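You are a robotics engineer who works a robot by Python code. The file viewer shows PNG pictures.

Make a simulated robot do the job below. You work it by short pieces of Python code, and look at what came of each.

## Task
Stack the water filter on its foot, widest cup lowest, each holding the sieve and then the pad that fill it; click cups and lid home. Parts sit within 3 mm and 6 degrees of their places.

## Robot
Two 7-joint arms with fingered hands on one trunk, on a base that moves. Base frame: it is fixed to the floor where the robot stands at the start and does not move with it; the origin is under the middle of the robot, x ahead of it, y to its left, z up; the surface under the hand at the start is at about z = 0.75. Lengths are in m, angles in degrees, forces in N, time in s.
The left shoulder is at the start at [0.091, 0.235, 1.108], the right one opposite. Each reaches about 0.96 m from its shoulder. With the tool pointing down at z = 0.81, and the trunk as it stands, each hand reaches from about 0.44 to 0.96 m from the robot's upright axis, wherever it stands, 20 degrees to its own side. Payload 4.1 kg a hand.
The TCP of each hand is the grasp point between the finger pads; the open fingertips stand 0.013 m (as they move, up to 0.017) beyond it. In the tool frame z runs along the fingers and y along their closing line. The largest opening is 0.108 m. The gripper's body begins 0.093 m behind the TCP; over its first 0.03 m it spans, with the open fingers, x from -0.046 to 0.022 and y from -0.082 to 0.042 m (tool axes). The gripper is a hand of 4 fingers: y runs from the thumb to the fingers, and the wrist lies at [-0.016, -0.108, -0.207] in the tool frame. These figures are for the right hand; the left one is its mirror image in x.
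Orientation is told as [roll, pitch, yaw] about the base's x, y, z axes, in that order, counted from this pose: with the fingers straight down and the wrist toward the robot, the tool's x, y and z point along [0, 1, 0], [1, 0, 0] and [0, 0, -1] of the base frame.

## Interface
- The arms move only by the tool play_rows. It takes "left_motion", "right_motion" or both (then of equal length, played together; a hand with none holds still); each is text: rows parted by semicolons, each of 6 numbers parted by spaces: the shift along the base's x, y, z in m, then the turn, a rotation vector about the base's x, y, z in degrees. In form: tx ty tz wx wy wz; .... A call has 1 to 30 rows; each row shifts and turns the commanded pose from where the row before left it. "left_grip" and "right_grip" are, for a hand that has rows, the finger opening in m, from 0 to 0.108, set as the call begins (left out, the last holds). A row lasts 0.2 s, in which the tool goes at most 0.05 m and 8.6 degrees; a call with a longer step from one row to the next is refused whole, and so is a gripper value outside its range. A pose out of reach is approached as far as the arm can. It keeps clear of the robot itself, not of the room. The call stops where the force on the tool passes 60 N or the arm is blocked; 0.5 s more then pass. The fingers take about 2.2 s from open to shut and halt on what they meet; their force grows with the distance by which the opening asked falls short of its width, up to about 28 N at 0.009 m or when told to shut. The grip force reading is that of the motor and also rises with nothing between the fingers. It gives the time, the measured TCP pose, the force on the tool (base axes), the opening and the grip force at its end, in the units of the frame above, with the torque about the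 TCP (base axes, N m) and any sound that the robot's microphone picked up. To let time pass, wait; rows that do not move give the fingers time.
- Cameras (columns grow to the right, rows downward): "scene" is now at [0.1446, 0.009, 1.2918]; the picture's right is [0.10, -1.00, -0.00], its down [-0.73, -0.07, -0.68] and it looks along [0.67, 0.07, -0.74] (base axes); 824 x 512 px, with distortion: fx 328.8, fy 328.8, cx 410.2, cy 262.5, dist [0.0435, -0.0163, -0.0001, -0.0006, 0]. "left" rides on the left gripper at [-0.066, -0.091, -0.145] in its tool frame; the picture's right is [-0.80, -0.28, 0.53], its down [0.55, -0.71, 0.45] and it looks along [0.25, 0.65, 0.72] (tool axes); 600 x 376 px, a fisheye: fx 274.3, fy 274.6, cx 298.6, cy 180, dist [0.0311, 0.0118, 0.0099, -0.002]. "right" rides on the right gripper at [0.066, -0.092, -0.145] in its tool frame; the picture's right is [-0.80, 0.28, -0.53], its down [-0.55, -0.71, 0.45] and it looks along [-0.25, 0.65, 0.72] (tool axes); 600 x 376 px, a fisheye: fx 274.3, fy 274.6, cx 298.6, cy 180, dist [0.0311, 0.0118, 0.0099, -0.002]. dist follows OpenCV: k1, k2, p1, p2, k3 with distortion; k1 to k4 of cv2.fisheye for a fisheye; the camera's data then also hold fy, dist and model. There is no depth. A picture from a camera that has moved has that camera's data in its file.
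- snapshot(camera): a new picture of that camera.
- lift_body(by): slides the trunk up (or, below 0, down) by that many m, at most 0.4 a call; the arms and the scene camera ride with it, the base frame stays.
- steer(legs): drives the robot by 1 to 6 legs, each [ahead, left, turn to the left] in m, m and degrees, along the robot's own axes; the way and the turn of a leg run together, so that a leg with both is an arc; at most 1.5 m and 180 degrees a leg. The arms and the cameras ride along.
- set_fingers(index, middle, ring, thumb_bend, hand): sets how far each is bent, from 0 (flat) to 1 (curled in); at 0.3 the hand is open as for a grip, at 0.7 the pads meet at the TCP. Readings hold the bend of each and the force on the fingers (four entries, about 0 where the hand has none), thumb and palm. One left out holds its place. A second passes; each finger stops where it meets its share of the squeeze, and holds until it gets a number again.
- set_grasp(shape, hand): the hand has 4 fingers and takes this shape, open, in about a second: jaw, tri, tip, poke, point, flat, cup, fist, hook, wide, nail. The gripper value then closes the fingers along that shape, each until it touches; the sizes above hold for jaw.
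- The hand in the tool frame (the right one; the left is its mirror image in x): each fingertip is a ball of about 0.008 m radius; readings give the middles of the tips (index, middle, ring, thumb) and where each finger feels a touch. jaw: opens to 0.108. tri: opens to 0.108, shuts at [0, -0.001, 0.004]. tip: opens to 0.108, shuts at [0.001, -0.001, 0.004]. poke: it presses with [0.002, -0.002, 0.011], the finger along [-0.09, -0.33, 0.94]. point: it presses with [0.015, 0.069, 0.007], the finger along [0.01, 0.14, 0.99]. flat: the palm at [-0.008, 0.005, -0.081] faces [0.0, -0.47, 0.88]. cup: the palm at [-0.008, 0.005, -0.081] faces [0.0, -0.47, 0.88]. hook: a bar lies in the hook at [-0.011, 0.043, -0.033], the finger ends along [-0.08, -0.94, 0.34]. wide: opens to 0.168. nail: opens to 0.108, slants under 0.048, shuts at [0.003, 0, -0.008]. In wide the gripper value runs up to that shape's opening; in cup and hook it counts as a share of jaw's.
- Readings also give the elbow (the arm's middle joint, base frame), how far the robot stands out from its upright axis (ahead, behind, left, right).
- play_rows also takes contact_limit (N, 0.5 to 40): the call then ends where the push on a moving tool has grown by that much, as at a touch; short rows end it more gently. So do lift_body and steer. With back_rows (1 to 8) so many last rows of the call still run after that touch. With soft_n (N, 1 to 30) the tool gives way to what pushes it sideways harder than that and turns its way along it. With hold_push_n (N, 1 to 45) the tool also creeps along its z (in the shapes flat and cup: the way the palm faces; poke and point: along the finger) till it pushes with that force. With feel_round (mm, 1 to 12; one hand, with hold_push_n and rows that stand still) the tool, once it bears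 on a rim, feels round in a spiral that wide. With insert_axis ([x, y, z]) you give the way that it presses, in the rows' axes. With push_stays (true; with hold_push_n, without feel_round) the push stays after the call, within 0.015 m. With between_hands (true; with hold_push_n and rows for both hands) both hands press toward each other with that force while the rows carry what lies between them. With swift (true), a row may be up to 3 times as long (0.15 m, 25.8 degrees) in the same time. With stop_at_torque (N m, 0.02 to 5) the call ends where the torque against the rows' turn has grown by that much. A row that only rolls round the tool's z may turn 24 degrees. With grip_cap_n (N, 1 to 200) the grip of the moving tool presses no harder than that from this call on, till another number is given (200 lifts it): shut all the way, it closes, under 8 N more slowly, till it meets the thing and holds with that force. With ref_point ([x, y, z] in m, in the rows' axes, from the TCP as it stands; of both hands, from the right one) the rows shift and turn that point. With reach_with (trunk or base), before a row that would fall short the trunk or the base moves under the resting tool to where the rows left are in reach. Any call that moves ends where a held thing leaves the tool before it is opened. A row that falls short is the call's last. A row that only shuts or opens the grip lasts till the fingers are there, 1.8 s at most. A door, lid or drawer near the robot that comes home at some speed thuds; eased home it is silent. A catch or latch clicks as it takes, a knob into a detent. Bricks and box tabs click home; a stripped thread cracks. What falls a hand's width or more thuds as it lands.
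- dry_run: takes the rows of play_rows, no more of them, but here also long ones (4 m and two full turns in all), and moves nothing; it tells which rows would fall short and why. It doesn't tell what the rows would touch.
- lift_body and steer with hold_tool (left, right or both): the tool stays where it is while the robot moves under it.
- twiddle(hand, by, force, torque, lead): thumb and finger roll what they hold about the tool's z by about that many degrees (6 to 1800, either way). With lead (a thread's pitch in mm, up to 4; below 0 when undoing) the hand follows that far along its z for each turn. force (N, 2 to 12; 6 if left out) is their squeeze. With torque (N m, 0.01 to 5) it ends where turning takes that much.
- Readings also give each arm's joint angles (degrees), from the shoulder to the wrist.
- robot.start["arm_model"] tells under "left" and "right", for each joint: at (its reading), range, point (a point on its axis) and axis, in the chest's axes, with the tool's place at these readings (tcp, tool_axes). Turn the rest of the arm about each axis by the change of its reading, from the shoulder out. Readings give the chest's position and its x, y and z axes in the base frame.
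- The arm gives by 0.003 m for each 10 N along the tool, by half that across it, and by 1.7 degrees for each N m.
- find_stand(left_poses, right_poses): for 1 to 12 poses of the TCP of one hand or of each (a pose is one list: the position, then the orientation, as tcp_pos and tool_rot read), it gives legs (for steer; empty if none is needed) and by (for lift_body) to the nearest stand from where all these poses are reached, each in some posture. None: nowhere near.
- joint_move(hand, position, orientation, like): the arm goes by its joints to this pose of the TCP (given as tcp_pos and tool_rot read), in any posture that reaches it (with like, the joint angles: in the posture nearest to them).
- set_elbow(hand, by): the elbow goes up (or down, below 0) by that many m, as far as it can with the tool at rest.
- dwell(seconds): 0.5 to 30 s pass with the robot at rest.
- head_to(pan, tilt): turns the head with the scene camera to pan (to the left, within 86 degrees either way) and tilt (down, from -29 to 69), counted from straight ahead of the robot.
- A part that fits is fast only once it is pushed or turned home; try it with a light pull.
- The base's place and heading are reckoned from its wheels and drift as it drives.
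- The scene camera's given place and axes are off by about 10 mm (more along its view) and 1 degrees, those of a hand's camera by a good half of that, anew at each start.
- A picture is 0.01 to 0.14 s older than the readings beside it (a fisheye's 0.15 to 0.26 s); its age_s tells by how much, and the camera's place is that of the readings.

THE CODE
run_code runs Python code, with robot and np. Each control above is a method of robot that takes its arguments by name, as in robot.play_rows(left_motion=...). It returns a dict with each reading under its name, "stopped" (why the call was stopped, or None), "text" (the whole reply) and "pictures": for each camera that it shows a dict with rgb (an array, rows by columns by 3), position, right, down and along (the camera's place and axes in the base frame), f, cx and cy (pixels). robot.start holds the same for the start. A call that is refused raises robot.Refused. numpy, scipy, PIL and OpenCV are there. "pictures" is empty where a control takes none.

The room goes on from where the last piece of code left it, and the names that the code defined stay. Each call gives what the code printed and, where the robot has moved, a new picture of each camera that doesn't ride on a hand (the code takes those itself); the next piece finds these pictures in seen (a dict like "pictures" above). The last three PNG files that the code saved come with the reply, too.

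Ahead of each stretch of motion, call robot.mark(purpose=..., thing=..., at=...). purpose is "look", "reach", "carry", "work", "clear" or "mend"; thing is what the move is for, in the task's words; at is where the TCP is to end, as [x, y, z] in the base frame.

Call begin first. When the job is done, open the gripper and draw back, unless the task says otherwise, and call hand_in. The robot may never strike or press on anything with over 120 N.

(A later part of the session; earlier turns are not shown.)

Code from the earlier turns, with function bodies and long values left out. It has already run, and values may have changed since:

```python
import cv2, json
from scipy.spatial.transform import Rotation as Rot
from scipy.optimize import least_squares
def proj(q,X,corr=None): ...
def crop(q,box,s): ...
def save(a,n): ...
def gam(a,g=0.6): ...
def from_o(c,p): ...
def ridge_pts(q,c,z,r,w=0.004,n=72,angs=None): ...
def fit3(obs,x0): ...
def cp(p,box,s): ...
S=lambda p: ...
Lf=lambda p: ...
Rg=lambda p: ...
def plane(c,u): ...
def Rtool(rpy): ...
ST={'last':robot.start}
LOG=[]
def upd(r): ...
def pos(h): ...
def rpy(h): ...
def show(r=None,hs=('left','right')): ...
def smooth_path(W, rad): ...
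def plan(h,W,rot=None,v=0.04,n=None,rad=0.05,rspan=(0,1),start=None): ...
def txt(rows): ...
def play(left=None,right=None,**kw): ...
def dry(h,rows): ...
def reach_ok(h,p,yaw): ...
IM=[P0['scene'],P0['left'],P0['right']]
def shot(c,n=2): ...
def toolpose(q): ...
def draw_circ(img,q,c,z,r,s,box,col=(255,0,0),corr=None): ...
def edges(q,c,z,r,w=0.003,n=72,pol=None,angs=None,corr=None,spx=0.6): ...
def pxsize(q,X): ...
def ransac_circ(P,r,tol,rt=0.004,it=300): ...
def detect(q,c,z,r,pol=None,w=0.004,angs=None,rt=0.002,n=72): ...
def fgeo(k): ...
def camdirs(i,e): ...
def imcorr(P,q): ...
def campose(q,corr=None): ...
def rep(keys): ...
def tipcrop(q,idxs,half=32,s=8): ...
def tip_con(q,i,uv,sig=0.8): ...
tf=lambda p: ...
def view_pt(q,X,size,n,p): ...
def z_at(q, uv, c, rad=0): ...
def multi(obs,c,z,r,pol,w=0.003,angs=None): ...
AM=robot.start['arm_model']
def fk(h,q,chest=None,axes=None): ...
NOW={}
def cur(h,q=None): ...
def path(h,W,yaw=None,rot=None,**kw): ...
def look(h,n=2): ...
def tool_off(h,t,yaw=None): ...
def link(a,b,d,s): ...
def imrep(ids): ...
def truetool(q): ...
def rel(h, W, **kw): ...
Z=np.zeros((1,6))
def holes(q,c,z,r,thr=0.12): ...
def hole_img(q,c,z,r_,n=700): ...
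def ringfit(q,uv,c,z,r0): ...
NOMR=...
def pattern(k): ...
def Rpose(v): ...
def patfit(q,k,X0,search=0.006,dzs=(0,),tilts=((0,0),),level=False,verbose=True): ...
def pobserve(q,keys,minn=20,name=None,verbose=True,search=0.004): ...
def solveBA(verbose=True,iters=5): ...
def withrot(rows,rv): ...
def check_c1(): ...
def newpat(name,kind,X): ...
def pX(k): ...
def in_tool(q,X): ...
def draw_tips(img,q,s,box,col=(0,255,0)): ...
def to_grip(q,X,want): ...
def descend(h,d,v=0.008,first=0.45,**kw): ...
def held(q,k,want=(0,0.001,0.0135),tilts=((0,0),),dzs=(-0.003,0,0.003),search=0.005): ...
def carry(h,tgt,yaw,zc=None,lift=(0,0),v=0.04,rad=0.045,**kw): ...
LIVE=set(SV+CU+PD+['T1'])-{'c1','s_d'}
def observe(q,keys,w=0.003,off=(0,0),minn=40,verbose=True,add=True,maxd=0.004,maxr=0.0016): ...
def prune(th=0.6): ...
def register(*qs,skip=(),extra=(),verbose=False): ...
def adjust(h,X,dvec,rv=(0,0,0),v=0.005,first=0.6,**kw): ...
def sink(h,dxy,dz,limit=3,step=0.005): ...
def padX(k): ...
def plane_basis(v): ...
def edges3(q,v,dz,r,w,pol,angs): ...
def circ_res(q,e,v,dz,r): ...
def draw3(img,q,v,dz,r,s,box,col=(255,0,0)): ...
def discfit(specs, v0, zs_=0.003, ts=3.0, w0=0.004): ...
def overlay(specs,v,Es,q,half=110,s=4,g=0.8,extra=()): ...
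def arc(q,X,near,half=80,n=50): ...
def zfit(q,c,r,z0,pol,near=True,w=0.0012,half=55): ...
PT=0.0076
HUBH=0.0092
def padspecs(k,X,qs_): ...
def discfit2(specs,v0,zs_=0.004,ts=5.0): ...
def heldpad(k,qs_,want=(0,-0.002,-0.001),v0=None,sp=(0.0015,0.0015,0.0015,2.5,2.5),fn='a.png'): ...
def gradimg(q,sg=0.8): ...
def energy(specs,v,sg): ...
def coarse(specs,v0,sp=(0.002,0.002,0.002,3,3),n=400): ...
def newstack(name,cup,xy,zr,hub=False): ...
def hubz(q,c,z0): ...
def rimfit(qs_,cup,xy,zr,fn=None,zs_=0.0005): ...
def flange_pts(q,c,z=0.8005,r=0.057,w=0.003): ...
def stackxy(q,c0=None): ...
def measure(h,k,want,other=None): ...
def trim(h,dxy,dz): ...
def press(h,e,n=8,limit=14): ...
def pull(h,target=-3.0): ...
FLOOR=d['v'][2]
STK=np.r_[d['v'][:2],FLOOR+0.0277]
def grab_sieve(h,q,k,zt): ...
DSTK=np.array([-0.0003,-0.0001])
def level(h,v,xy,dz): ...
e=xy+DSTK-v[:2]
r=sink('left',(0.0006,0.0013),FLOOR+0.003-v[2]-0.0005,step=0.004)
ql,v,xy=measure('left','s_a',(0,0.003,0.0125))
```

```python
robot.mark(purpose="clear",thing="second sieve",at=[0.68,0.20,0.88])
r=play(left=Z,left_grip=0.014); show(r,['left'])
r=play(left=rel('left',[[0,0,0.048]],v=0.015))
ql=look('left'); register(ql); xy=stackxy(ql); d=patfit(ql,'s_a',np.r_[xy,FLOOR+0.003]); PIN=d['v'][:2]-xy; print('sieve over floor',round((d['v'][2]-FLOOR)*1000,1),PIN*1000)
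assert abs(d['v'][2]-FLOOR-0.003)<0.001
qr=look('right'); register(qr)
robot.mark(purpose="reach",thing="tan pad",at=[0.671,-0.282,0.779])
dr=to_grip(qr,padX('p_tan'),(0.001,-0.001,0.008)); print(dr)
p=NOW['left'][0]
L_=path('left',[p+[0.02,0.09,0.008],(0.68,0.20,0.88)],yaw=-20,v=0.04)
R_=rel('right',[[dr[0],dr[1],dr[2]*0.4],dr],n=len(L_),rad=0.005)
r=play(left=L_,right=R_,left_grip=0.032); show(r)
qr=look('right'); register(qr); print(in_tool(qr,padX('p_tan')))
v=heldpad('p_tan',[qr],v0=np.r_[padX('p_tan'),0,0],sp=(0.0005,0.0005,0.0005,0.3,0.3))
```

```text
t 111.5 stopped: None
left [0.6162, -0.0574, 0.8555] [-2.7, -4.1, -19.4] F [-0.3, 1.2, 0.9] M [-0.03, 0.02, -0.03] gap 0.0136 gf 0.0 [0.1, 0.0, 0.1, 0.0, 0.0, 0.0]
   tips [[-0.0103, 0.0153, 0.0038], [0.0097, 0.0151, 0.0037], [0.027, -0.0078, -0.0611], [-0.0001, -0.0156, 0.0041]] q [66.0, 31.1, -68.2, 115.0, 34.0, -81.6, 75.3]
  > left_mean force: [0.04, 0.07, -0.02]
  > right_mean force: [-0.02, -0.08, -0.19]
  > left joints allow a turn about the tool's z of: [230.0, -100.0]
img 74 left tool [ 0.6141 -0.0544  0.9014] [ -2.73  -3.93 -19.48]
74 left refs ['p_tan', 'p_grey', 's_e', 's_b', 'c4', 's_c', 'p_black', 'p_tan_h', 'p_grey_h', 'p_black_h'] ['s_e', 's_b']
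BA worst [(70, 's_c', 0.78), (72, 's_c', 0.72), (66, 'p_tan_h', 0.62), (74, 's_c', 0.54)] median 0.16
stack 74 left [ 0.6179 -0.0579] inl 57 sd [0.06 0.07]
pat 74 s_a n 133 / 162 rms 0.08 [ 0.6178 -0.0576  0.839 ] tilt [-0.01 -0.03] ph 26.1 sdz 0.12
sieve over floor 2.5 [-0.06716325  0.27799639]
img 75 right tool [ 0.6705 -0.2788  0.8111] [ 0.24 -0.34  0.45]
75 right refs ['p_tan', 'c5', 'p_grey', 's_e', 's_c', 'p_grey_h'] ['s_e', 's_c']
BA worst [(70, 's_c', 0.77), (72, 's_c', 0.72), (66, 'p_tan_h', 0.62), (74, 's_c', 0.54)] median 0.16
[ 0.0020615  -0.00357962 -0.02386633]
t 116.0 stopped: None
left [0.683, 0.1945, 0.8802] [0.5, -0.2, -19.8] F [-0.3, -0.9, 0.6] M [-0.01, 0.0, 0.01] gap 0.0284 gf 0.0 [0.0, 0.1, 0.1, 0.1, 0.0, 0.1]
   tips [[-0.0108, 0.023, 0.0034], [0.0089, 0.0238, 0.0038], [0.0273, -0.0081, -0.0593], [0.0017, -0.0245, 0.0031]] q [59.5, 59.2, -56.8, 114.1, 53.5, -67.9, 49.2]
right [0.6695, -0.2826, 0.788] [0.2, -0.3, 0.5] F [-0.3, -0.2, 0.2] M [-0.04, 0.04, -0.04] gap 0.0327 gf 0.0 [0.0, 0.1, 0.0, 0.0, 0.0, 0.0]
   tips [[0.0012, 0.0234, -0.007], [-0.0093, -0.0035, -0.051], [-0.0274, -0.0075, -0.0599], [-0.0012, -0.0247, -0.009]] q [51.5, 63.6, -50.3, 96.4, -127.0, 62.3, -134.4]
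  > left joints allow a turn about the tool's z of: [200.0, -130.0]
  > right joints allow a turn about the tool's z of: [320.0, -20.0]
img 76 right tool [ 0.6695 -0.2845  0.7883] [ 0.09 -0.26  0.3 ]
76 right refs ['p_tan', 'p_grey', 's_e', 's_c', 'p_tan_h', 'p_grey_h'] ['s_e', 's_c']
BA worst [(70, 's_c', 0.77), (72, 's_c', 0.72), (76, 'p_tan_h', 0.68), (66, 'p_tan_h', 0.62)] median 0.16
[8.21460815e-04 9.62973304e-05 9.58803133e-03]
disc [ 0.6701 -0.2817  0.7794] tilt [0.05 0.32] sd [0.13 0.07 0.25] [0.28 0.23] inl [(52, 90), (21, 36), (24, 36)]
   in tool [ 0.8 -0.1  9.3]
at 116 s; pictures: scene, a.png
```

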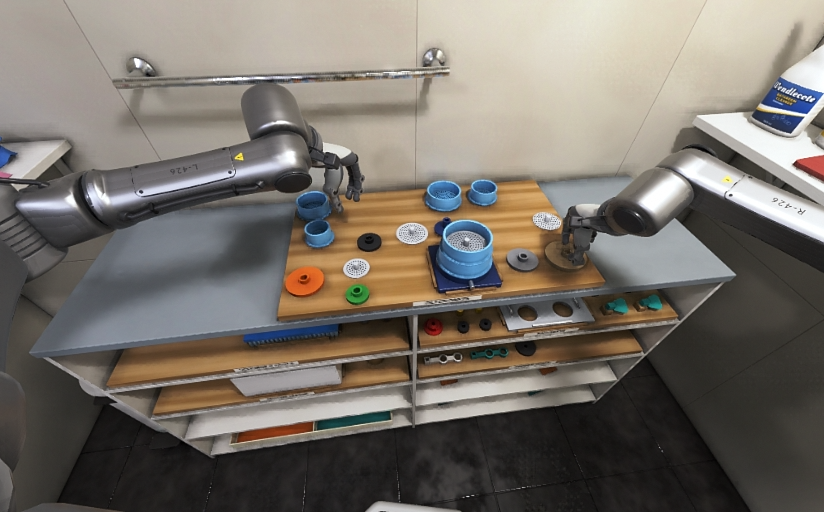

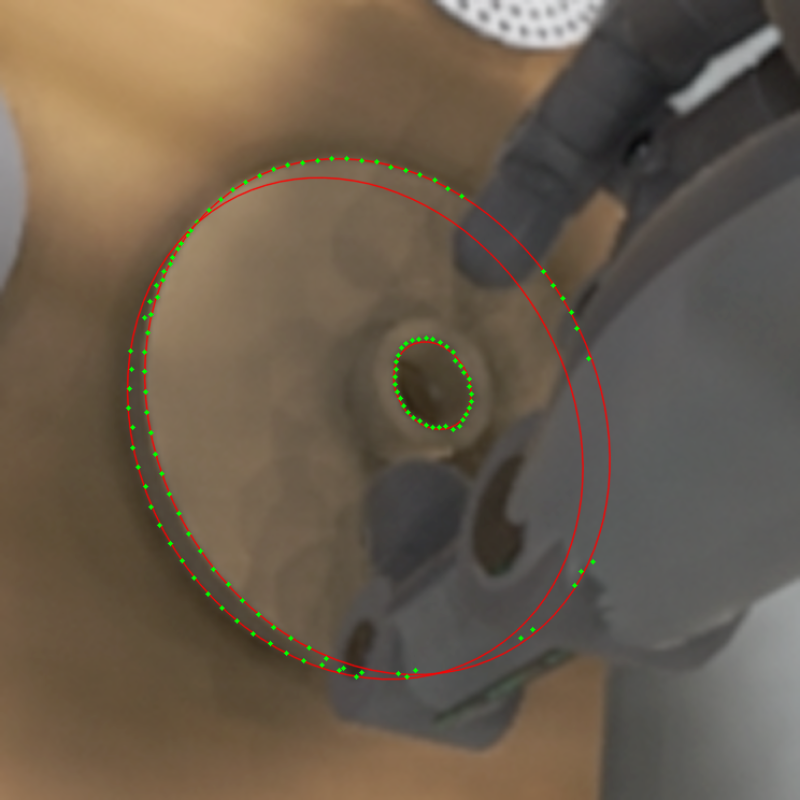

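```python
def grab_pad(h,q,X,cap=8):
    d=to_grip(q,X,(0.0008 if h=='right' else -0.0005,-0.001,-0.001)); print('final',(d*1000).round(1))
    r=play(**{h:[np.r_[d[:2]*0.6,d[2]*0.35,0,0,0],np.r_[d[:2]*0.4,d[2]*0.3,0,0,0],np.r_[0,0,d[2]*0.2,0,0,0],np.r_[0,0,d[2]*0.15,0,0,0]]},contact_limit=3); show(r,[h])
    if r[h+'_finger forces'][0]+r[h+'_finger forces'][4]<1.5:
        r=play(**{h:np.zeros((4,6))},hold_push_n=3); show(r,[h])
    if r[h+'_finger forces'][0]+r[h+'_finger forces'][4]<1.0: print('no touch'); return False
    r=play(**{h:np.zeros((6,6)),h+'_grip':0.0},grip_cap_n=cap,hold_push_n=3); show(r,[h])
    r=play(**{h:np.zeros((5,6))},hold_push_n=9); show(r,[h]); return True
ok=grab_pad('right',qr,v[:3]); LIVE.discard('p_tan')
qr=look('right'); register(qr); v=heldpad('p_tan',[qr],want=(0.0005,-0.002,-0.002),sp=(0.001,0.001,0.001,0.5,0.5))
```

```text
final [  1.    0.1 -10.2]
t 117.9 stopped: stopped in row 4 (right hand): the force on the tool changed by as much as was asked; the commanded pose now lies on the row's line, as far along as the tool got
right [0.6716, -0.283, 0.7789] [0.2, -0.4, 0.5] F [0.6, 0.6, 0.8] M [-0.05, 0.0, -0.01] gap 0.0332 gf 0.0 [0.8, 0.0, 0.1, 0.0, 0.0, 0.1]
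   tips [[0.0012, 0.0234, -0.007], [-0.0093, -0.0035, -0.051], [-0.0274, -0.0075, -0.0599], [-0.0012, -0.0247, -0.009]] q [51.1, 63.0, -50.7, 95.5, -127.7, 61.4, -134.5]
  > right_touch: [[0.005, 0.0209, 0.0008], -, -, -]
  > right joints allow a turn about the tool's z of: [320.0, -20.0]
  > stopped in row 4 (right hand): the force on the tool changed by as much as was asked; the commanded pose now lies on the row's line, as far along as the tool got
t 118.8 stopped: None
right [0.6715, -0.2826, 0.7788] [0.2, -0.4, 0.5] F [-0.8, -0.1, 2.3] M [0.03, -0.03, -0.03] gap 0.0336 gf 0.2 [2.2, 0.0, 0.0, 0.0, 0.1, 0.0]
   tips [[0.0012, 0.0234, -0.007], [-0.0093, -0.0035, -0.051], [-0.0274, -0.0075, -0.0599], [-0.0012, -0.0247, -0.009]] q [51.1, 62.9, -50.7, 95.5, -127.8, 61.4, -134.4]
  > left_mean force: [-0.07, -0.16, -0.27]
  > right_mean force: [-0.05, -0.44, 2.63]
  > right_touch: [[0.005, 0.0218, 0.0012], -, -, -]
  > right joints allow a turn about the tool's z of: [320.0, -20.0]
t 120.5 stopped: None
right [0.6727, -0.2825, 0.7789] [0.2, -0.5, 0.5] F [0.8, 0.0, 2.4] M [0.02, -0.03, 0.01] gap 0.0151 gf 7.3 [4.9, 0.0, 0.1, 0.0, 2.0, 0.0]
   tips [[0.0029, 0.0099, -0.0079], [-0.0093, -0.0035, -0.051], [-0.0274, -0.0075, -0.0599], [0.0006, -0.0227, -0.0078]] q [51.1, 62.9, -50.7, 95.6, -127.8, 61.5, -134.3]
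  > left_mean force: [-0.04, 0.01, -0.03]
  > right_mean force: [0.58, -0.4, 3.11]
  > right_touch: [[0.0064, 0.0058, 0.0003], -, -, [-0.0007, -0.0155, -0.0081]]
  > right joints allow a turn about the tool's z of: [320.0, -20.0]
t 121.7 stopped: None
right [0.6723, -0.2826, 0.7777] [0.3, -0.5, 0.5] F [-1.0, -1.1, 8.9] M [0.02, 0.05, -0.02] gap 0.0171 gf 8.6 [11.0, 0.0, 0.1, 0.1, 12.4, 0.0]
   tips [[0.003, 0.0086, -0.0079], [-0.0094, -0.004, -0.0618], [-0.0266, -0.0054, -0.0696], [0.0003, -0.022, -0.0096]] q [51.0, 62.8, -50.8, 95.3, -127.8, 61.1, -134.4]
  > left_mean force: [0.07, 0.03, -0.07]
  > right_mean force: [-0.92, -0.49, 6.74]
  > right_touch: [[0.0053, 0.0044, -0.0051], -, -, [0.0019, -0.0161, -0.0062]]
  > right joints allow a turn about the tool's z of: [320.0, -20.0]
img 77 right tool [ 0.6719 -0.2829  0.7777] [ 0.29 -0.44  0.33]
77 right refs ['p_grey', 's_e', 's_c', 'p_grey_h'] ['s_e', 's_c']
BA worst [(70, 's_c', 0.77), (72, 's_c', 0.72), (76, 'p_tan_h', 0.69), (66, 'p_tan_h', 0.63)] median 0.16
disc [ 0.6661 -0.2795  0.7784] tilt [ 0.79 -0.32] sd [0.1  0.07 0.19] [0.21 0.2 ] inl [(61, 90), (24, 36), (21, 36)]
   in tool [ 2.5 -6.4 -0.3]
at 122 s; pictures: scene, a.png
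```

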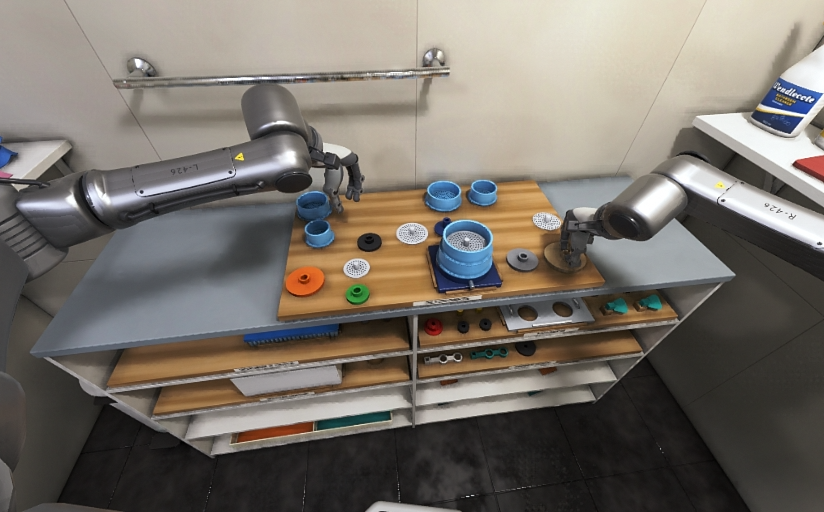

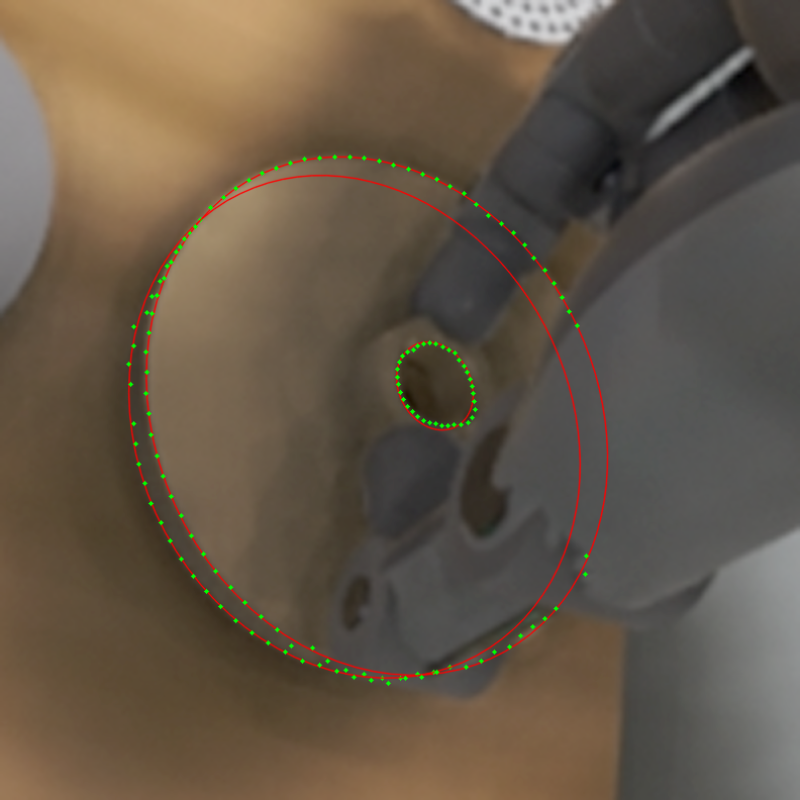

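```python
def lift_pad(h):
    r=play(**{h:[[0,0,0.008,0,0,0]]*4}); show(r,[h]); ff=r[h+'_finger forces']
    return r['stopped'] is None and ff[0]>1 and ff[4]>1
robot.mark(purpose="carry",thing="tan pad",at=[STK[0],STK[1],STK[2]-0.005])
if lift_pad('right'):
    cur('right'); tgt=np.r_[STK[:2],STK[2]+0.019]-tool_off('right',(0.002,-0.005,0),12)
    r=carry('right',tgt,12,zc=tgt[2]+0.018,rad=0.04,v=0.028); show(r,['right'])
    qr,v,xy=measure('right','p_tan',(0.002,-0.005,0.0),other='left'); print('off',((v[:2]-xy-PIN/2)*1000).round(1),'gap',round((v[2]-PT-STK[2])*1000,1))
    ql=IM[-1]; v2=heldpad('p_tan',[ql],v0=v,fn='b.png'); stackxy(ql)
```

```text
t 122.9 stopped: None
right [0.6719, -0.2829, 0.8043] [0.2, -0.3, 0.5] F [0.6, -0.5, -0.5] M [-0.01, -0.01, 0.02] gap 0.0153 gf 3.8 [3.9, 0.0, 0.1, 0.0, 3.9, 0.0]
   tips [[0.0034, 0.0102, -0.0069], [-0.0091, -0.0034, -0.0593], [-0.0272, -0.0059, -0.0672], [0.0002, -0.0216, -0.0089]] q [53.0, 64.4, -50.1, 96.7, -125.4, 63.5, -134.8]
  > right_touch: [[0.0032, 0.0051, -0.0077], -, -, [0.0006, -0.0147, -0.0088]]
  > right joints allow a turn about the tool's z of: [320.0, -20.0]
t 126.1 stopped: None
right [0.6227, -0.0562, 0.8813] [0.1, -0.1, 12.4] F [-0.1, -0.6, -0.2] M [0.0, 0.02, -0.01] gap 0.0153 gf 3.5 [3.7, 0.0, 0.1, 0.1, 3.8, 0.0]
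   tips [[0.0034, 0.0102, -0.0069], [-0.0091, -0.0034, -0.0593], [-0.0272, -0.0059, -0.0672], [0.0002, -0.0216, -0.0089]] q [69.5, 45.0, -54.2, 104.5, -127.5, 81.6, -123.7]
  > right_touch: [[0.0026, 0.0049, -0.007], -, -, [-0.0001, -0.0136, -0.0086]]
  > right joints allow a turn about the tool's z of: [330.0, -30.0]
img 78 right tool [ 0.6244 -0.0572  0.8826] [ 0.12 -0.17 12.22]
img 79 left tool [0.6813 0.1963 0.8789] [  0.45  -0.18 -19.7 ]
78 right refs ['c6', 'p_grey', 's_f', 's_b', 'c3', 'p_black', 'p_grey_h', 'p_green_h', 'p_black_h'] ['s_f', 's_b']
79 left refs ['c6', 'c5', 'p_green', 's_f', 's_b', 'c3', 's_c', 'p_black', 'p_green_h', 'p_black_h'] ['c6', 's_f', 's_b', 'c3', 's_c']
BA worst [(70, 's_c', 0.78), (72, 's_c', 0.72), (76, 'p_tan_h', 0.68), (66, 'p_tan_h', 0.63)] median 0.16
stack 78 right [ 0.6176 -0.058 ] inl 52 sd [0.06 0.08]
disc [ 0.6167 -0.0559  0.8852] tilt [-0.94  4.27] sd [0.11 0.06 0.2 ] [0.23 0.17] inl [(52, 90), (30, 36), (23, 36)]
   in tool [ 2.9 -6.8 -0.8]
off [-0.9  2. ] gap 13.4
disc [ 0.6147 -0.0492  0.8881] tilt [-1.1  4.6] sd [1.36 3.53 3.1 ] [0.66 0.87] inl [(30, 90), (24, 36), (0, 36)]
   in tool [-254.3   20.3  -11.9]
stack 79 left [ 0.6175 -0.0572] inl 43 sd [0.13 0.09]
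at 126 s; pictures: scene, a.png, b.png
```

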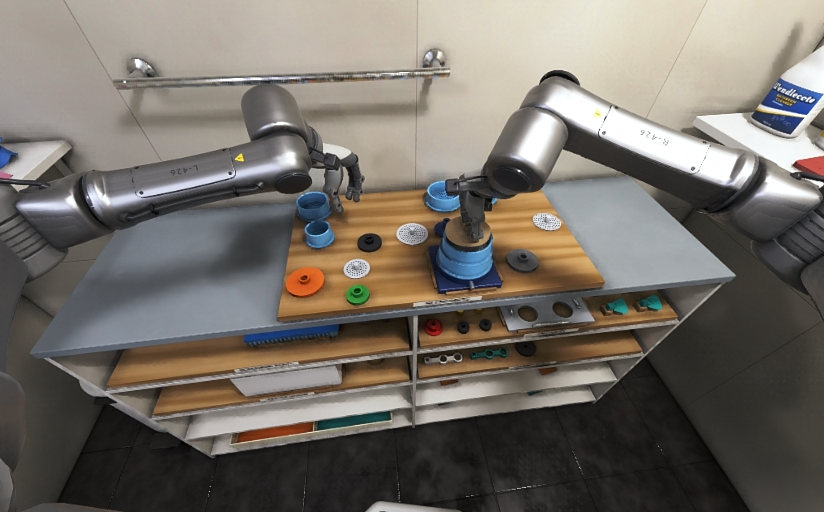

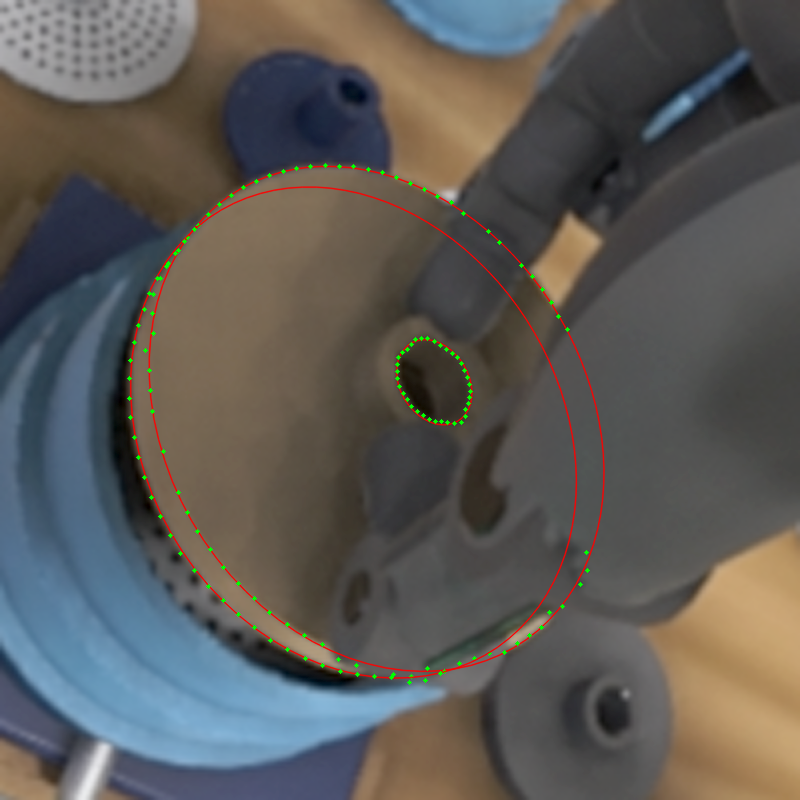

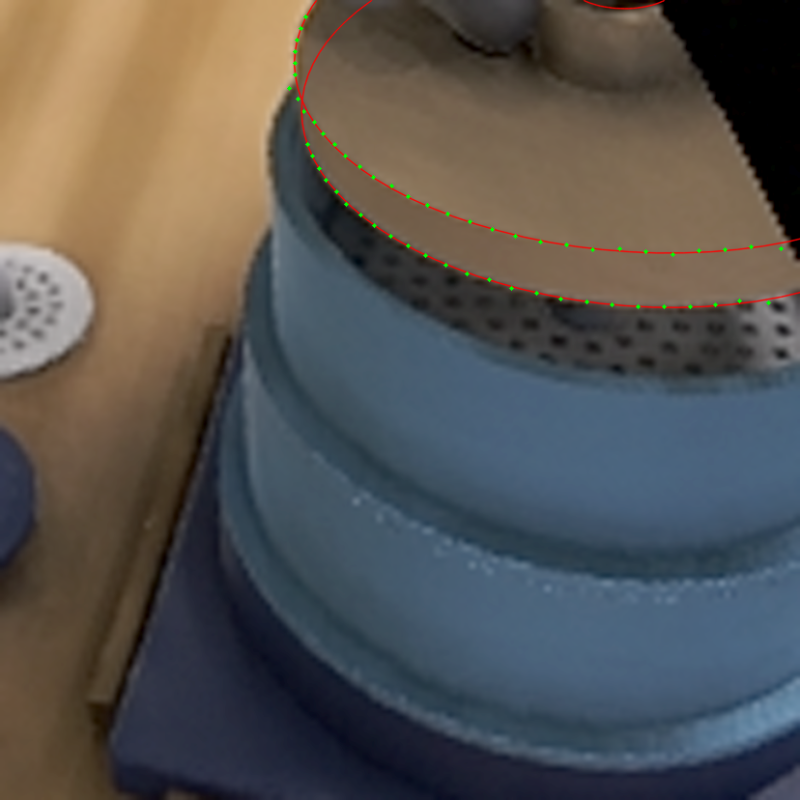

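```python
r=level('right',v,xy+PIN/2,-0.010); show(r,['right'])
qr,v,xy=measure('right','p_tan',(0.0029,-0.0068,-0.0008)); e=xy+PIN/2-v[:2]; print('off',(-e*1000).round(1),'gap',round((v[2]-PT-STK[2])*1000,1))
```

```text
t 127.4 stopped: None
right [0.625, -0.0587, 0.8709] [0.0, -4.7, 12.5] F [0.7, 0.5, 0.1] M [0.01, 0.0, 0.05] gap 0.0143 gf 4.1 [3.8, 0.0, 0.1, 0.0, 3.9, 0.0]
   tips [[0.0034, 0.0102, -0.0069], [-0.0086, -0.0034, -0.0592], [-0.0272, -0.0059, -0.0672], [-0.0005, -0.0217, -0.0092]] q [67.5, 46.1, -54.8, 108.0, -132.9, 79.3, -121.1]
  > right_touch: [[0.0032, 0.0032, -0.0069], -, -, [0.0004, -0.0158, -0.0076]]
  > right joints allow a turn about the tool's z of: [310.0, -40.0]
img 80 right tool [ 0.6253 -0.0591  0.8713] [-0.   -4.66 12.39]
80 right refs ['c6', 'p_grey', 's_e', 's_f', 's_b', 'c3', 'p_black', 'p_grey_h', 'p_black_h'] ['s_f', 's_b']
BA worst [(70, 's_c', 0.77), (72, 's_c', 0.72), (76, 'p_tan_h', 0.68), (66, 'p_tan_h', 0.62)] median 0.16
stack 80 right [ 0.6173 -0.0577] inl 57 sd [0.06 0.08]
disc [ 0.6179 -0.0585  0.8713] tilt [ 1.26 -2.53] sd [0.12 0.06 0.2 ] [0.27 0.2 ] inl [(51, 90), (30, 36), (18, 36)]
   in tool [ 2.8 -6.7  0.6]
off [ 0.6 -0.9] gap -0.5
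at 127 s; pictures: scene, a.png
```

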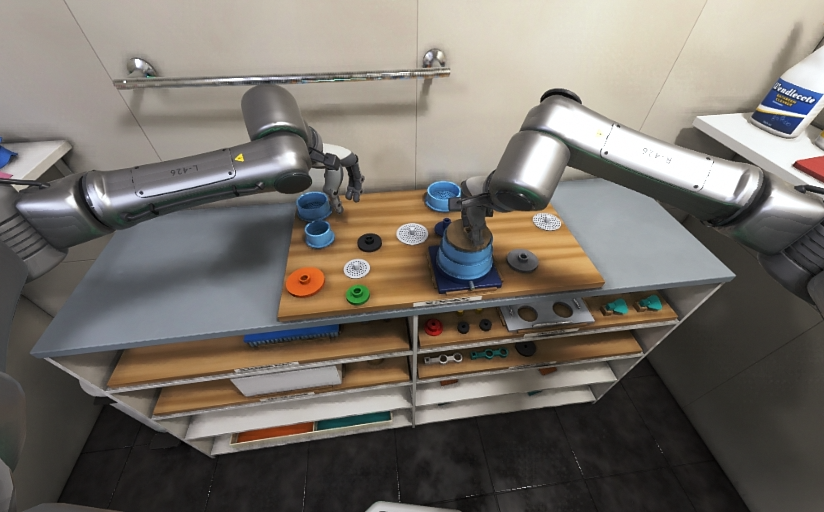

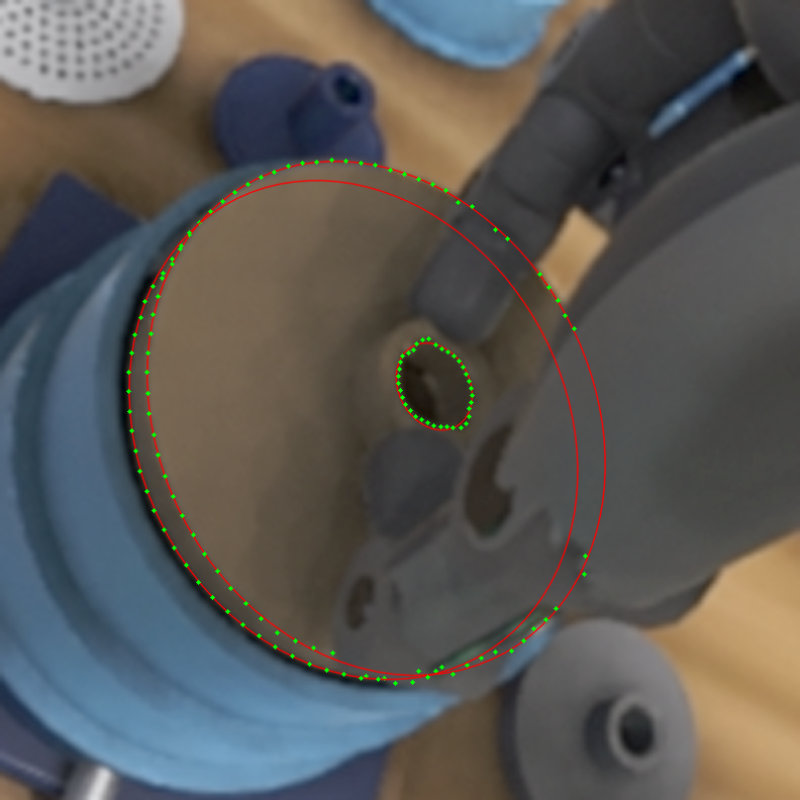

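```python
r=play(right=[[e[0],e[1],0,0,0,0],[0,0,-0.003,0,0,0],[0,0,-0.0035,0,0,0],[0,0,-0.0035,0,0,0]],contact_limit=2.5); show(r,['right'])
qr=look('right'); register(qr); xy=stackxy(qr)
R,p=truetool(qr); print(p)
save(gam(crop(qr,(160,120,420,376),4),0.7),'a.png')
ql=look('left'); save(gam(crop(ql,(330,0,560,150),5),0.7),'b.png')
```

```text
t 128.7 stopped: None
right [0.6228, -0.0585, 0.8626] [0.0, -4.7, 12.5] F [0.1, -0.6, -0.1] M [0.0, 0.0, 0.0] gap 0.0143 gf 3.5 [3.7, 0.0, 0.0, 0.0, 3.8, 0.0]
   tips [[0.0034, 0.0102, -0.0069], [-0.0086, -0.0034, -0.0592], [-0.0272, -0.0059, -0.0672], [-0.0005, -0.0217, -0.0092]] q [66.9, 45.8, -55.4, 108.2, -133.8, 78.8, -120.6]
  > right_touch: [[0.0028, 0.0036, -0.0067], -, -, [0.0, -0.0151, -0.0082]]
  > right joints allow a turn about the tool's z of: [310.0, -40.0]
img 81 right tool [ 0.6236 -0.0593  0.8631] [ 0.19 -4.73 12.37]
81 right refs ['c6', 'p_grey', 's_e', 's_f', 's_b', 'c3', 'p_black', 'p_grey_h', 'p_black_h'] ['s_f', 's_b']
BA worst [(70, 's_c', 0.77), (72, 's_c', 0.72), (76, 'p_tan_h', 0.68), (66, 'p_tan_h', 0.62)] median 0.16
stack 81 right [ 0.6175 -0.0578] inl 53 sd [0.05 0.07]
[ 0.62386562 -0.05881772  0.8635074 ]
img 82 left tool [0.6813 0.1965 0.8788] [  0.44  -0.18 -19.69]
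at 129 s; pictures: scene, a.png, b.png
```

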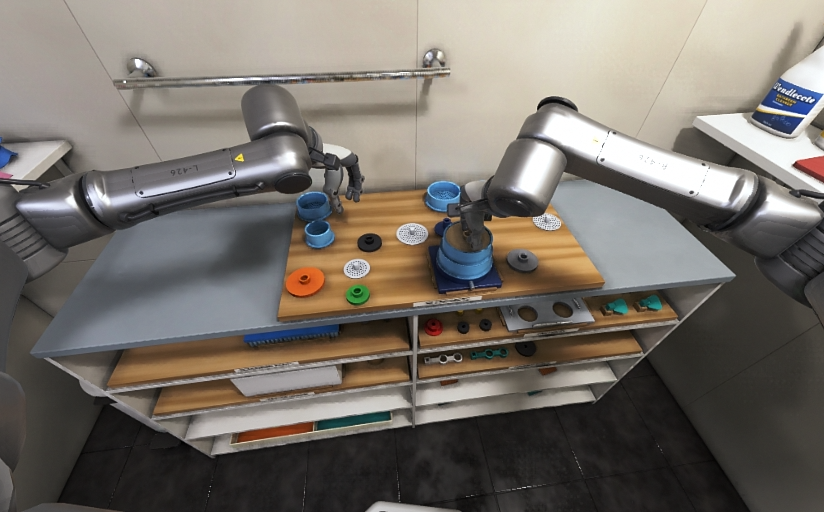

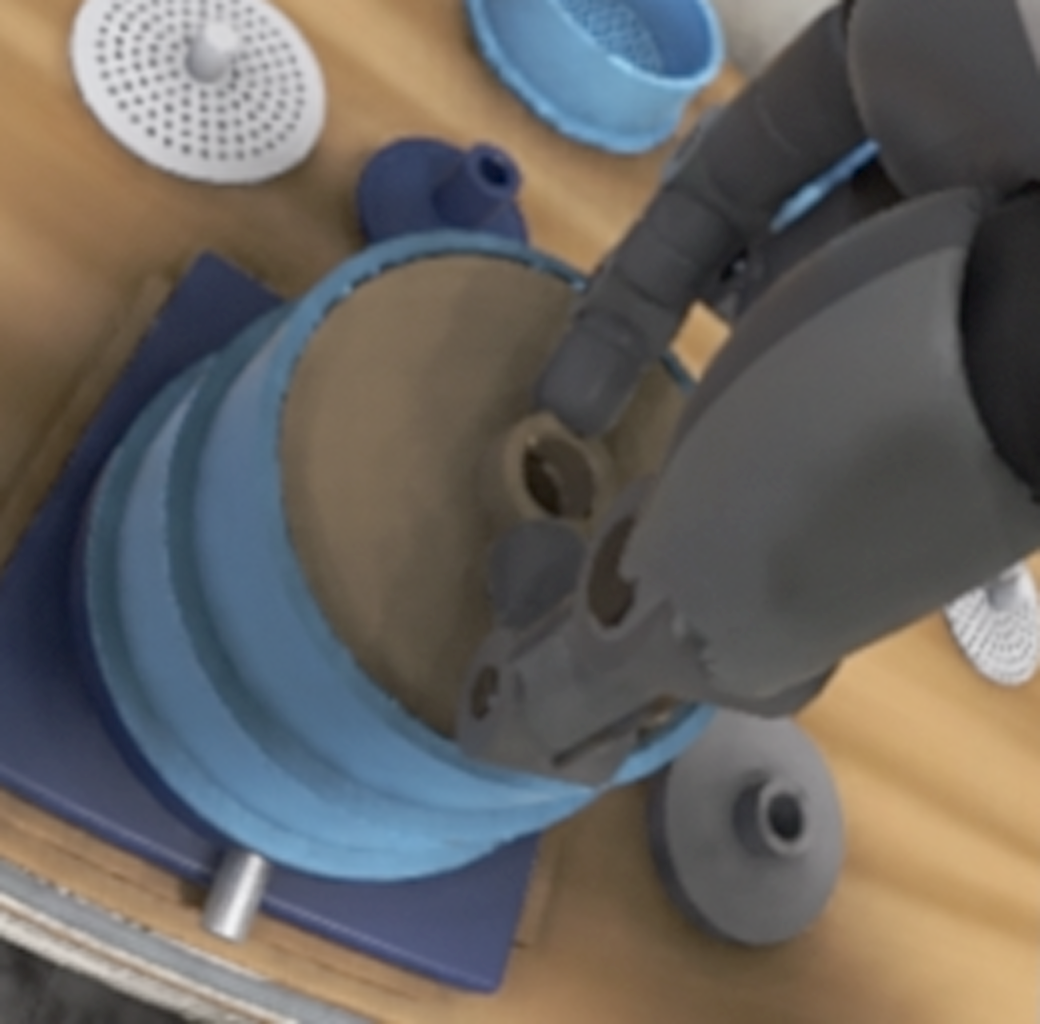

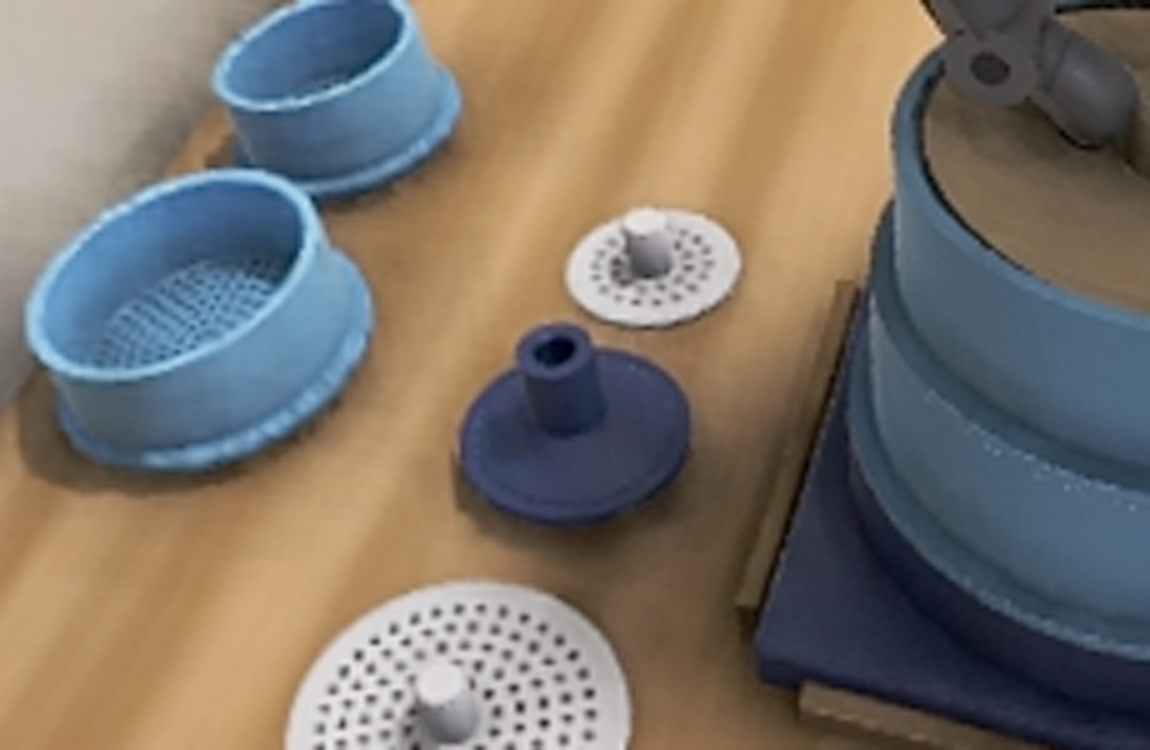

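```python
r=play(right=[[0,0,-0.0015,0,0,0]]*2,contact_limit=2.5); show(r,['right'])
robot.mark(purpose="clear",thing="tan pad",at=[STK[0],STK[1],0.90])
r=play(right=Z,right_grip=0.025); show(r,['right'])
r=play(right=rel('right',[[0,0,0.038]],v=0.015)); 
qr=look('right'); register(qr); xy=stackxy(qr)
def seated_pad(q,k,xy,fn='a.png'):
    v0=np.r_[xy,FLOOR+0.003+PT,0,0]; specs=[(q,0,NOMR[k],None,arc(q,v0,False,75,50)),(q,HUBH,0.007,None,np.arange(0,360,10.)),(q,HUBH,0.0105,None,np.arange(0,360,10.))]
    q['_pose']=campose(q); zs_=np.arange(-0.002,0.018,0.0005); E_=[energy(specs,v0+[0,0,z,0,0],1.0) for z in zs_]; z=zs_[int(np.argmax(E_))]
    v=coarse(specs,v0+[0,0,z,0,0],(0.0005,0.0005,0.001,0.7,0.7),n=150); v,Es=discfit2(specs,v,ts=1.0)
    print('pad above its seat: scan %.1f fit %.1f mm, offset'%(z*1000,(v[2]-v0[2])*1000),((v[:2]-xy)*1000).round(1))
    save(cv2.resize(overlay(specs,v,Es,q,int(min(110,(NOMR[k]+0.025)/pxsize(q,v[:3]))),5,0.6),(900,900)),fn); return v
v=seated_pad(qr,'p_tan',xy)
```

```text
t 129.6 stopped: None
right [0.6224, -0.0587, 0.8598] [0.0, -4.7, 12.4] F [0.8, -0.2, -0.3] M [0.01, 0.0, -0.03] gap 0.0142 gf 3.5 [4.0, 0.1, 0.1, 0.0, 3.5, 0.0]
   tips [[0.0034, 0.0102, -0.0069], [-0.0086, -0.0034, -0.0592], [-0.0272, -0.0059, -0.0672], [-0.0005, -0.0217, -0.0092]] q [66.7, 45.7, -55.6, 108.2, -134.1, 78.7, -120.4]
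  > right_touch: [[0.0026, 0.0037, -0.0071], -, -, [0.0005, -0.0148, -0.0083]]
  > right joints allow a turn about the tool's z of: [310.0, -40.0]
t 131.1 stopped: None
right [0.6223, -0.0586, 0.8598] [0.0, -4.7, 12.5] F [-0.1, 0.1, 0.4] M [-0.03, 0.01, -0.01] gap 0.0271 gf 0.1 [0.0, 0.0, 0.0, 0.0, 0.0, 0.0]
   tips [[0.0013, 0.0205, -0.0089], [-0.0094, -0.0041, -0.0529], [-0.0266, -0.0066, -0.06], [-0.0005, -0.0217, -0.0092]] q [66.7, 45.7, -55.6, 108.2, -134.1, 78.7, -120.4]
  > left_mean force: [-0.08, -0.03, -0.03]
  > right_mean force: [0.15, -0.18, -0.3]
  > right joints allow a turn about the tool's z of: [310.0, -40.0]
img 83 right tool [ 0.6229 -0.0582  0.8981] [ 0.07 -4.6  12.41]
83 right refs ['c6', 'p_grey', 's_e', 's_f', 's_b', 'c3', 's_c', 'p_black', 'p_grey_h', 'p_green_h'] ['s_f', 's_b']
BA worst [(70, 's_c', 0.77), (72, 's_c', 0.72), (76, 'p_tan_h', 0.68), (66, 'p_tan_h', 0.62)] median 0.16
stack 83 right [ 0.6177 -0.058 ] inl 53 sd [0.07 0.09]
disc [ 0.6163 -0.0572  0.8489] tilt [-1.05  1.16] sd [0.48 0.17 0.75] [0.22 0.29] inl [(36, 50), (24, 36), (35, 36)]
pad above its seat: scan -1.0 fit 1.8 mm, offset [-1.4  0.8]
at 133 s; pictures: scene, a.png
```

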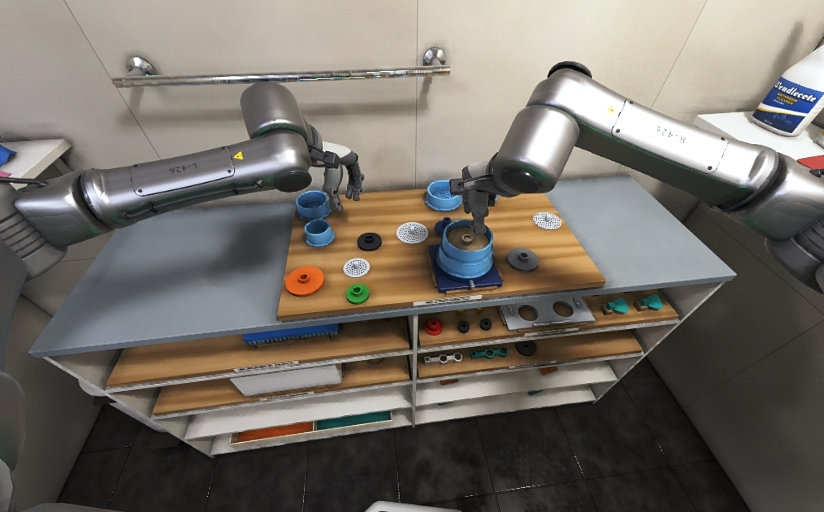

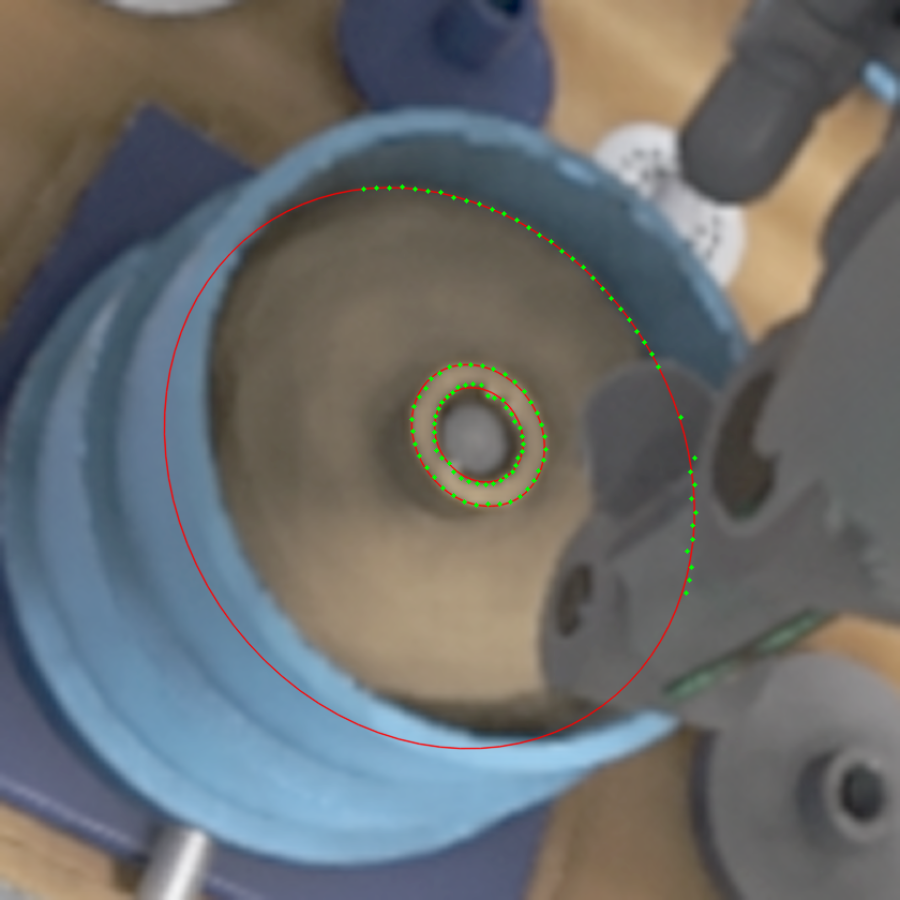

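```python
def ik(h,p,rot,q0):
    Rt=Rtool(rot); rg=np.array(AM[h]['range'])
    def f(q):
        _,_,t,R=fk(h,q); return np.r_[(t-p)*1000,Rot.from_matrix(R@Rt.T).as_rotvec(degrees=True)*5,(q-q0)*0.01]
    return least_squares(f,np.clip(q0,rg[:,0]+1,rg[:,1]-1),bounds=(rg[:,0],rg[:,1])).x
RA=np.array([0.866,-0.008,1.074]); RB=np.array([0.73,0.60,1.073])
def seg_d(P,a,b):
    u=np.clip((P-a)@(b-a)/((b-a)@(b-a)),0,1); return np.linalg.norm(P-a-u[:,None]*(b-a),axis=1)
def armpts(h,q):
    pts,ax,t,R=fk(h,q); w=pts[5]; a=ax[5]; s=np.linspace(0,1,12)[:,None]
    return np.vstack([w+a*(-0.035+0.115*s),(w+a*0.06)*(1-s)+(pts[4]+a*0.03)*s,w+(pts[6]-w)*1.8*s]),a
def clear_rail(h,q):
    P,a=armpts(h,q); return round((seg_d(P,RA,RB).min()-0.045-0.01)*1000),round((0.909-(P[:,:2]@[0.976,0.218]).max()-0.045)*1000),a.round(2)
qs=IM[60]; st=[l for l in LOG if abs(l['time']-86.2)<0.05][0]; P,a=armpts('right',st['right_joint angles']); box=(420,60,824,300); img=crop(qs,box,3)
for p in P:
    uv=(proj(qs,p)[0]-box[:2]+0.5)*3; cv2.circle(img,tuple(int(x) for x in uv),int(0.045/pxsize(qs,p)*3),(255,0,0),1)
save(img,'a.png')
for yaw in (5,-10,-25,-35):
    for z in (0.80,0.835,0.89):
        out=[]
        for q0 in ([63.1,44.0,-47.4,74.7,-126.6,66.9,-149.0],[76,29.9,-47.9,40,-128.4,57.9,-155.4],ST['last']['right_joint angles']):
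            q=ik('right',np.array([0.849,-0.009,z]),[0,0,yaw],np.array(q0)); out.append(clear_rail('right',q))
        print(yaw,z,out)
```

```text
5 0.8 [(79, 88, array([-0.45,  0.85, -0.28])), (79, 88, array([-0.45,  0.84, -0.28])), (79, 88, array([-0.45,  0.85, -0.28]))]
5 0.835 [(65, 88, array([-0.45,  0.85, -0.28])), (65, 88, array([-0.46,  0.84, -0.29])), (65, 88, array([-0.45,  0.84, -0.29]))]
5 0.89 [(33, 88, array([-0.45,  0.85, -0.28])), (33, 88, array([-0.45,  0.84, -0.28])), (33, 88, array([-0.45,  0.85, -0.28]))]
-10 0.8 [(70, 88, array([-0.44,  0.79, -0.43])), (70, 88, array([-0.45,  0.78, -0.44])), (70, 88, array([-0.44,  0.78, -0.43]))]
-10 0.835 [(60, 88, array([-0.44,  0.79, -0.43])), (60, 88, array([-0.45,  0.78, -0.44])), (60, 88, array([-0.44,  0.79, -0.43]))]
-10 0.89 [(33, 88, array([-0.43,  0.8 , -0.42])), (33, 88, array([-0.44,  0.79, -0.43])), (33, 88, array([-0.43,  0.8 , -0.42]))]
-25 0.8 [(60, 86, array([-0.4 ,  0.76, -0.51])), (60, 86, array([-0.41,  0.75, -0.52])), (60, 86, array([-0.4 ,  0.76, -0.51]))]
-25 0.835 [(50, 86, array([-0.4 ,  0.76, -0.51])), (50, 86, array([-0.41,  0.75, -0.52])), (51, 86, array([-0.4 ,  0.76, -0.51]))]
-25 0.89 [(30, 86, array([-0.38,  0.77, -0.51])), (30, 86, array([-0.39,  0.76, -0.51])), (30, 86, array([-0.38,  0.77, -0.51]))]
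-35 0.8 [(56, 85, array([-0.33,  0.78, -0.54])), (56, 85, array([-0.33,  0.78, -0.54])), (56, 85, array([-0.33,  0.78, -0.54]))]
-35 0.835 [(43, 82, array([-0.32,  0.78, -0.53])), (43, 82, array([-0.31,  0.79, -0.53])), (43, 82, array([-0.32,  0.78, -0.53]))]
-35 0.89 [(25, 82, array([-0.32,  0.78, -0.54])), (25, 82, array([-0.33,  0.78, -0.54])), (25, 82, array([-0.32,  0.78, -0.54]))]
at 133 s; pictures: a.png
```

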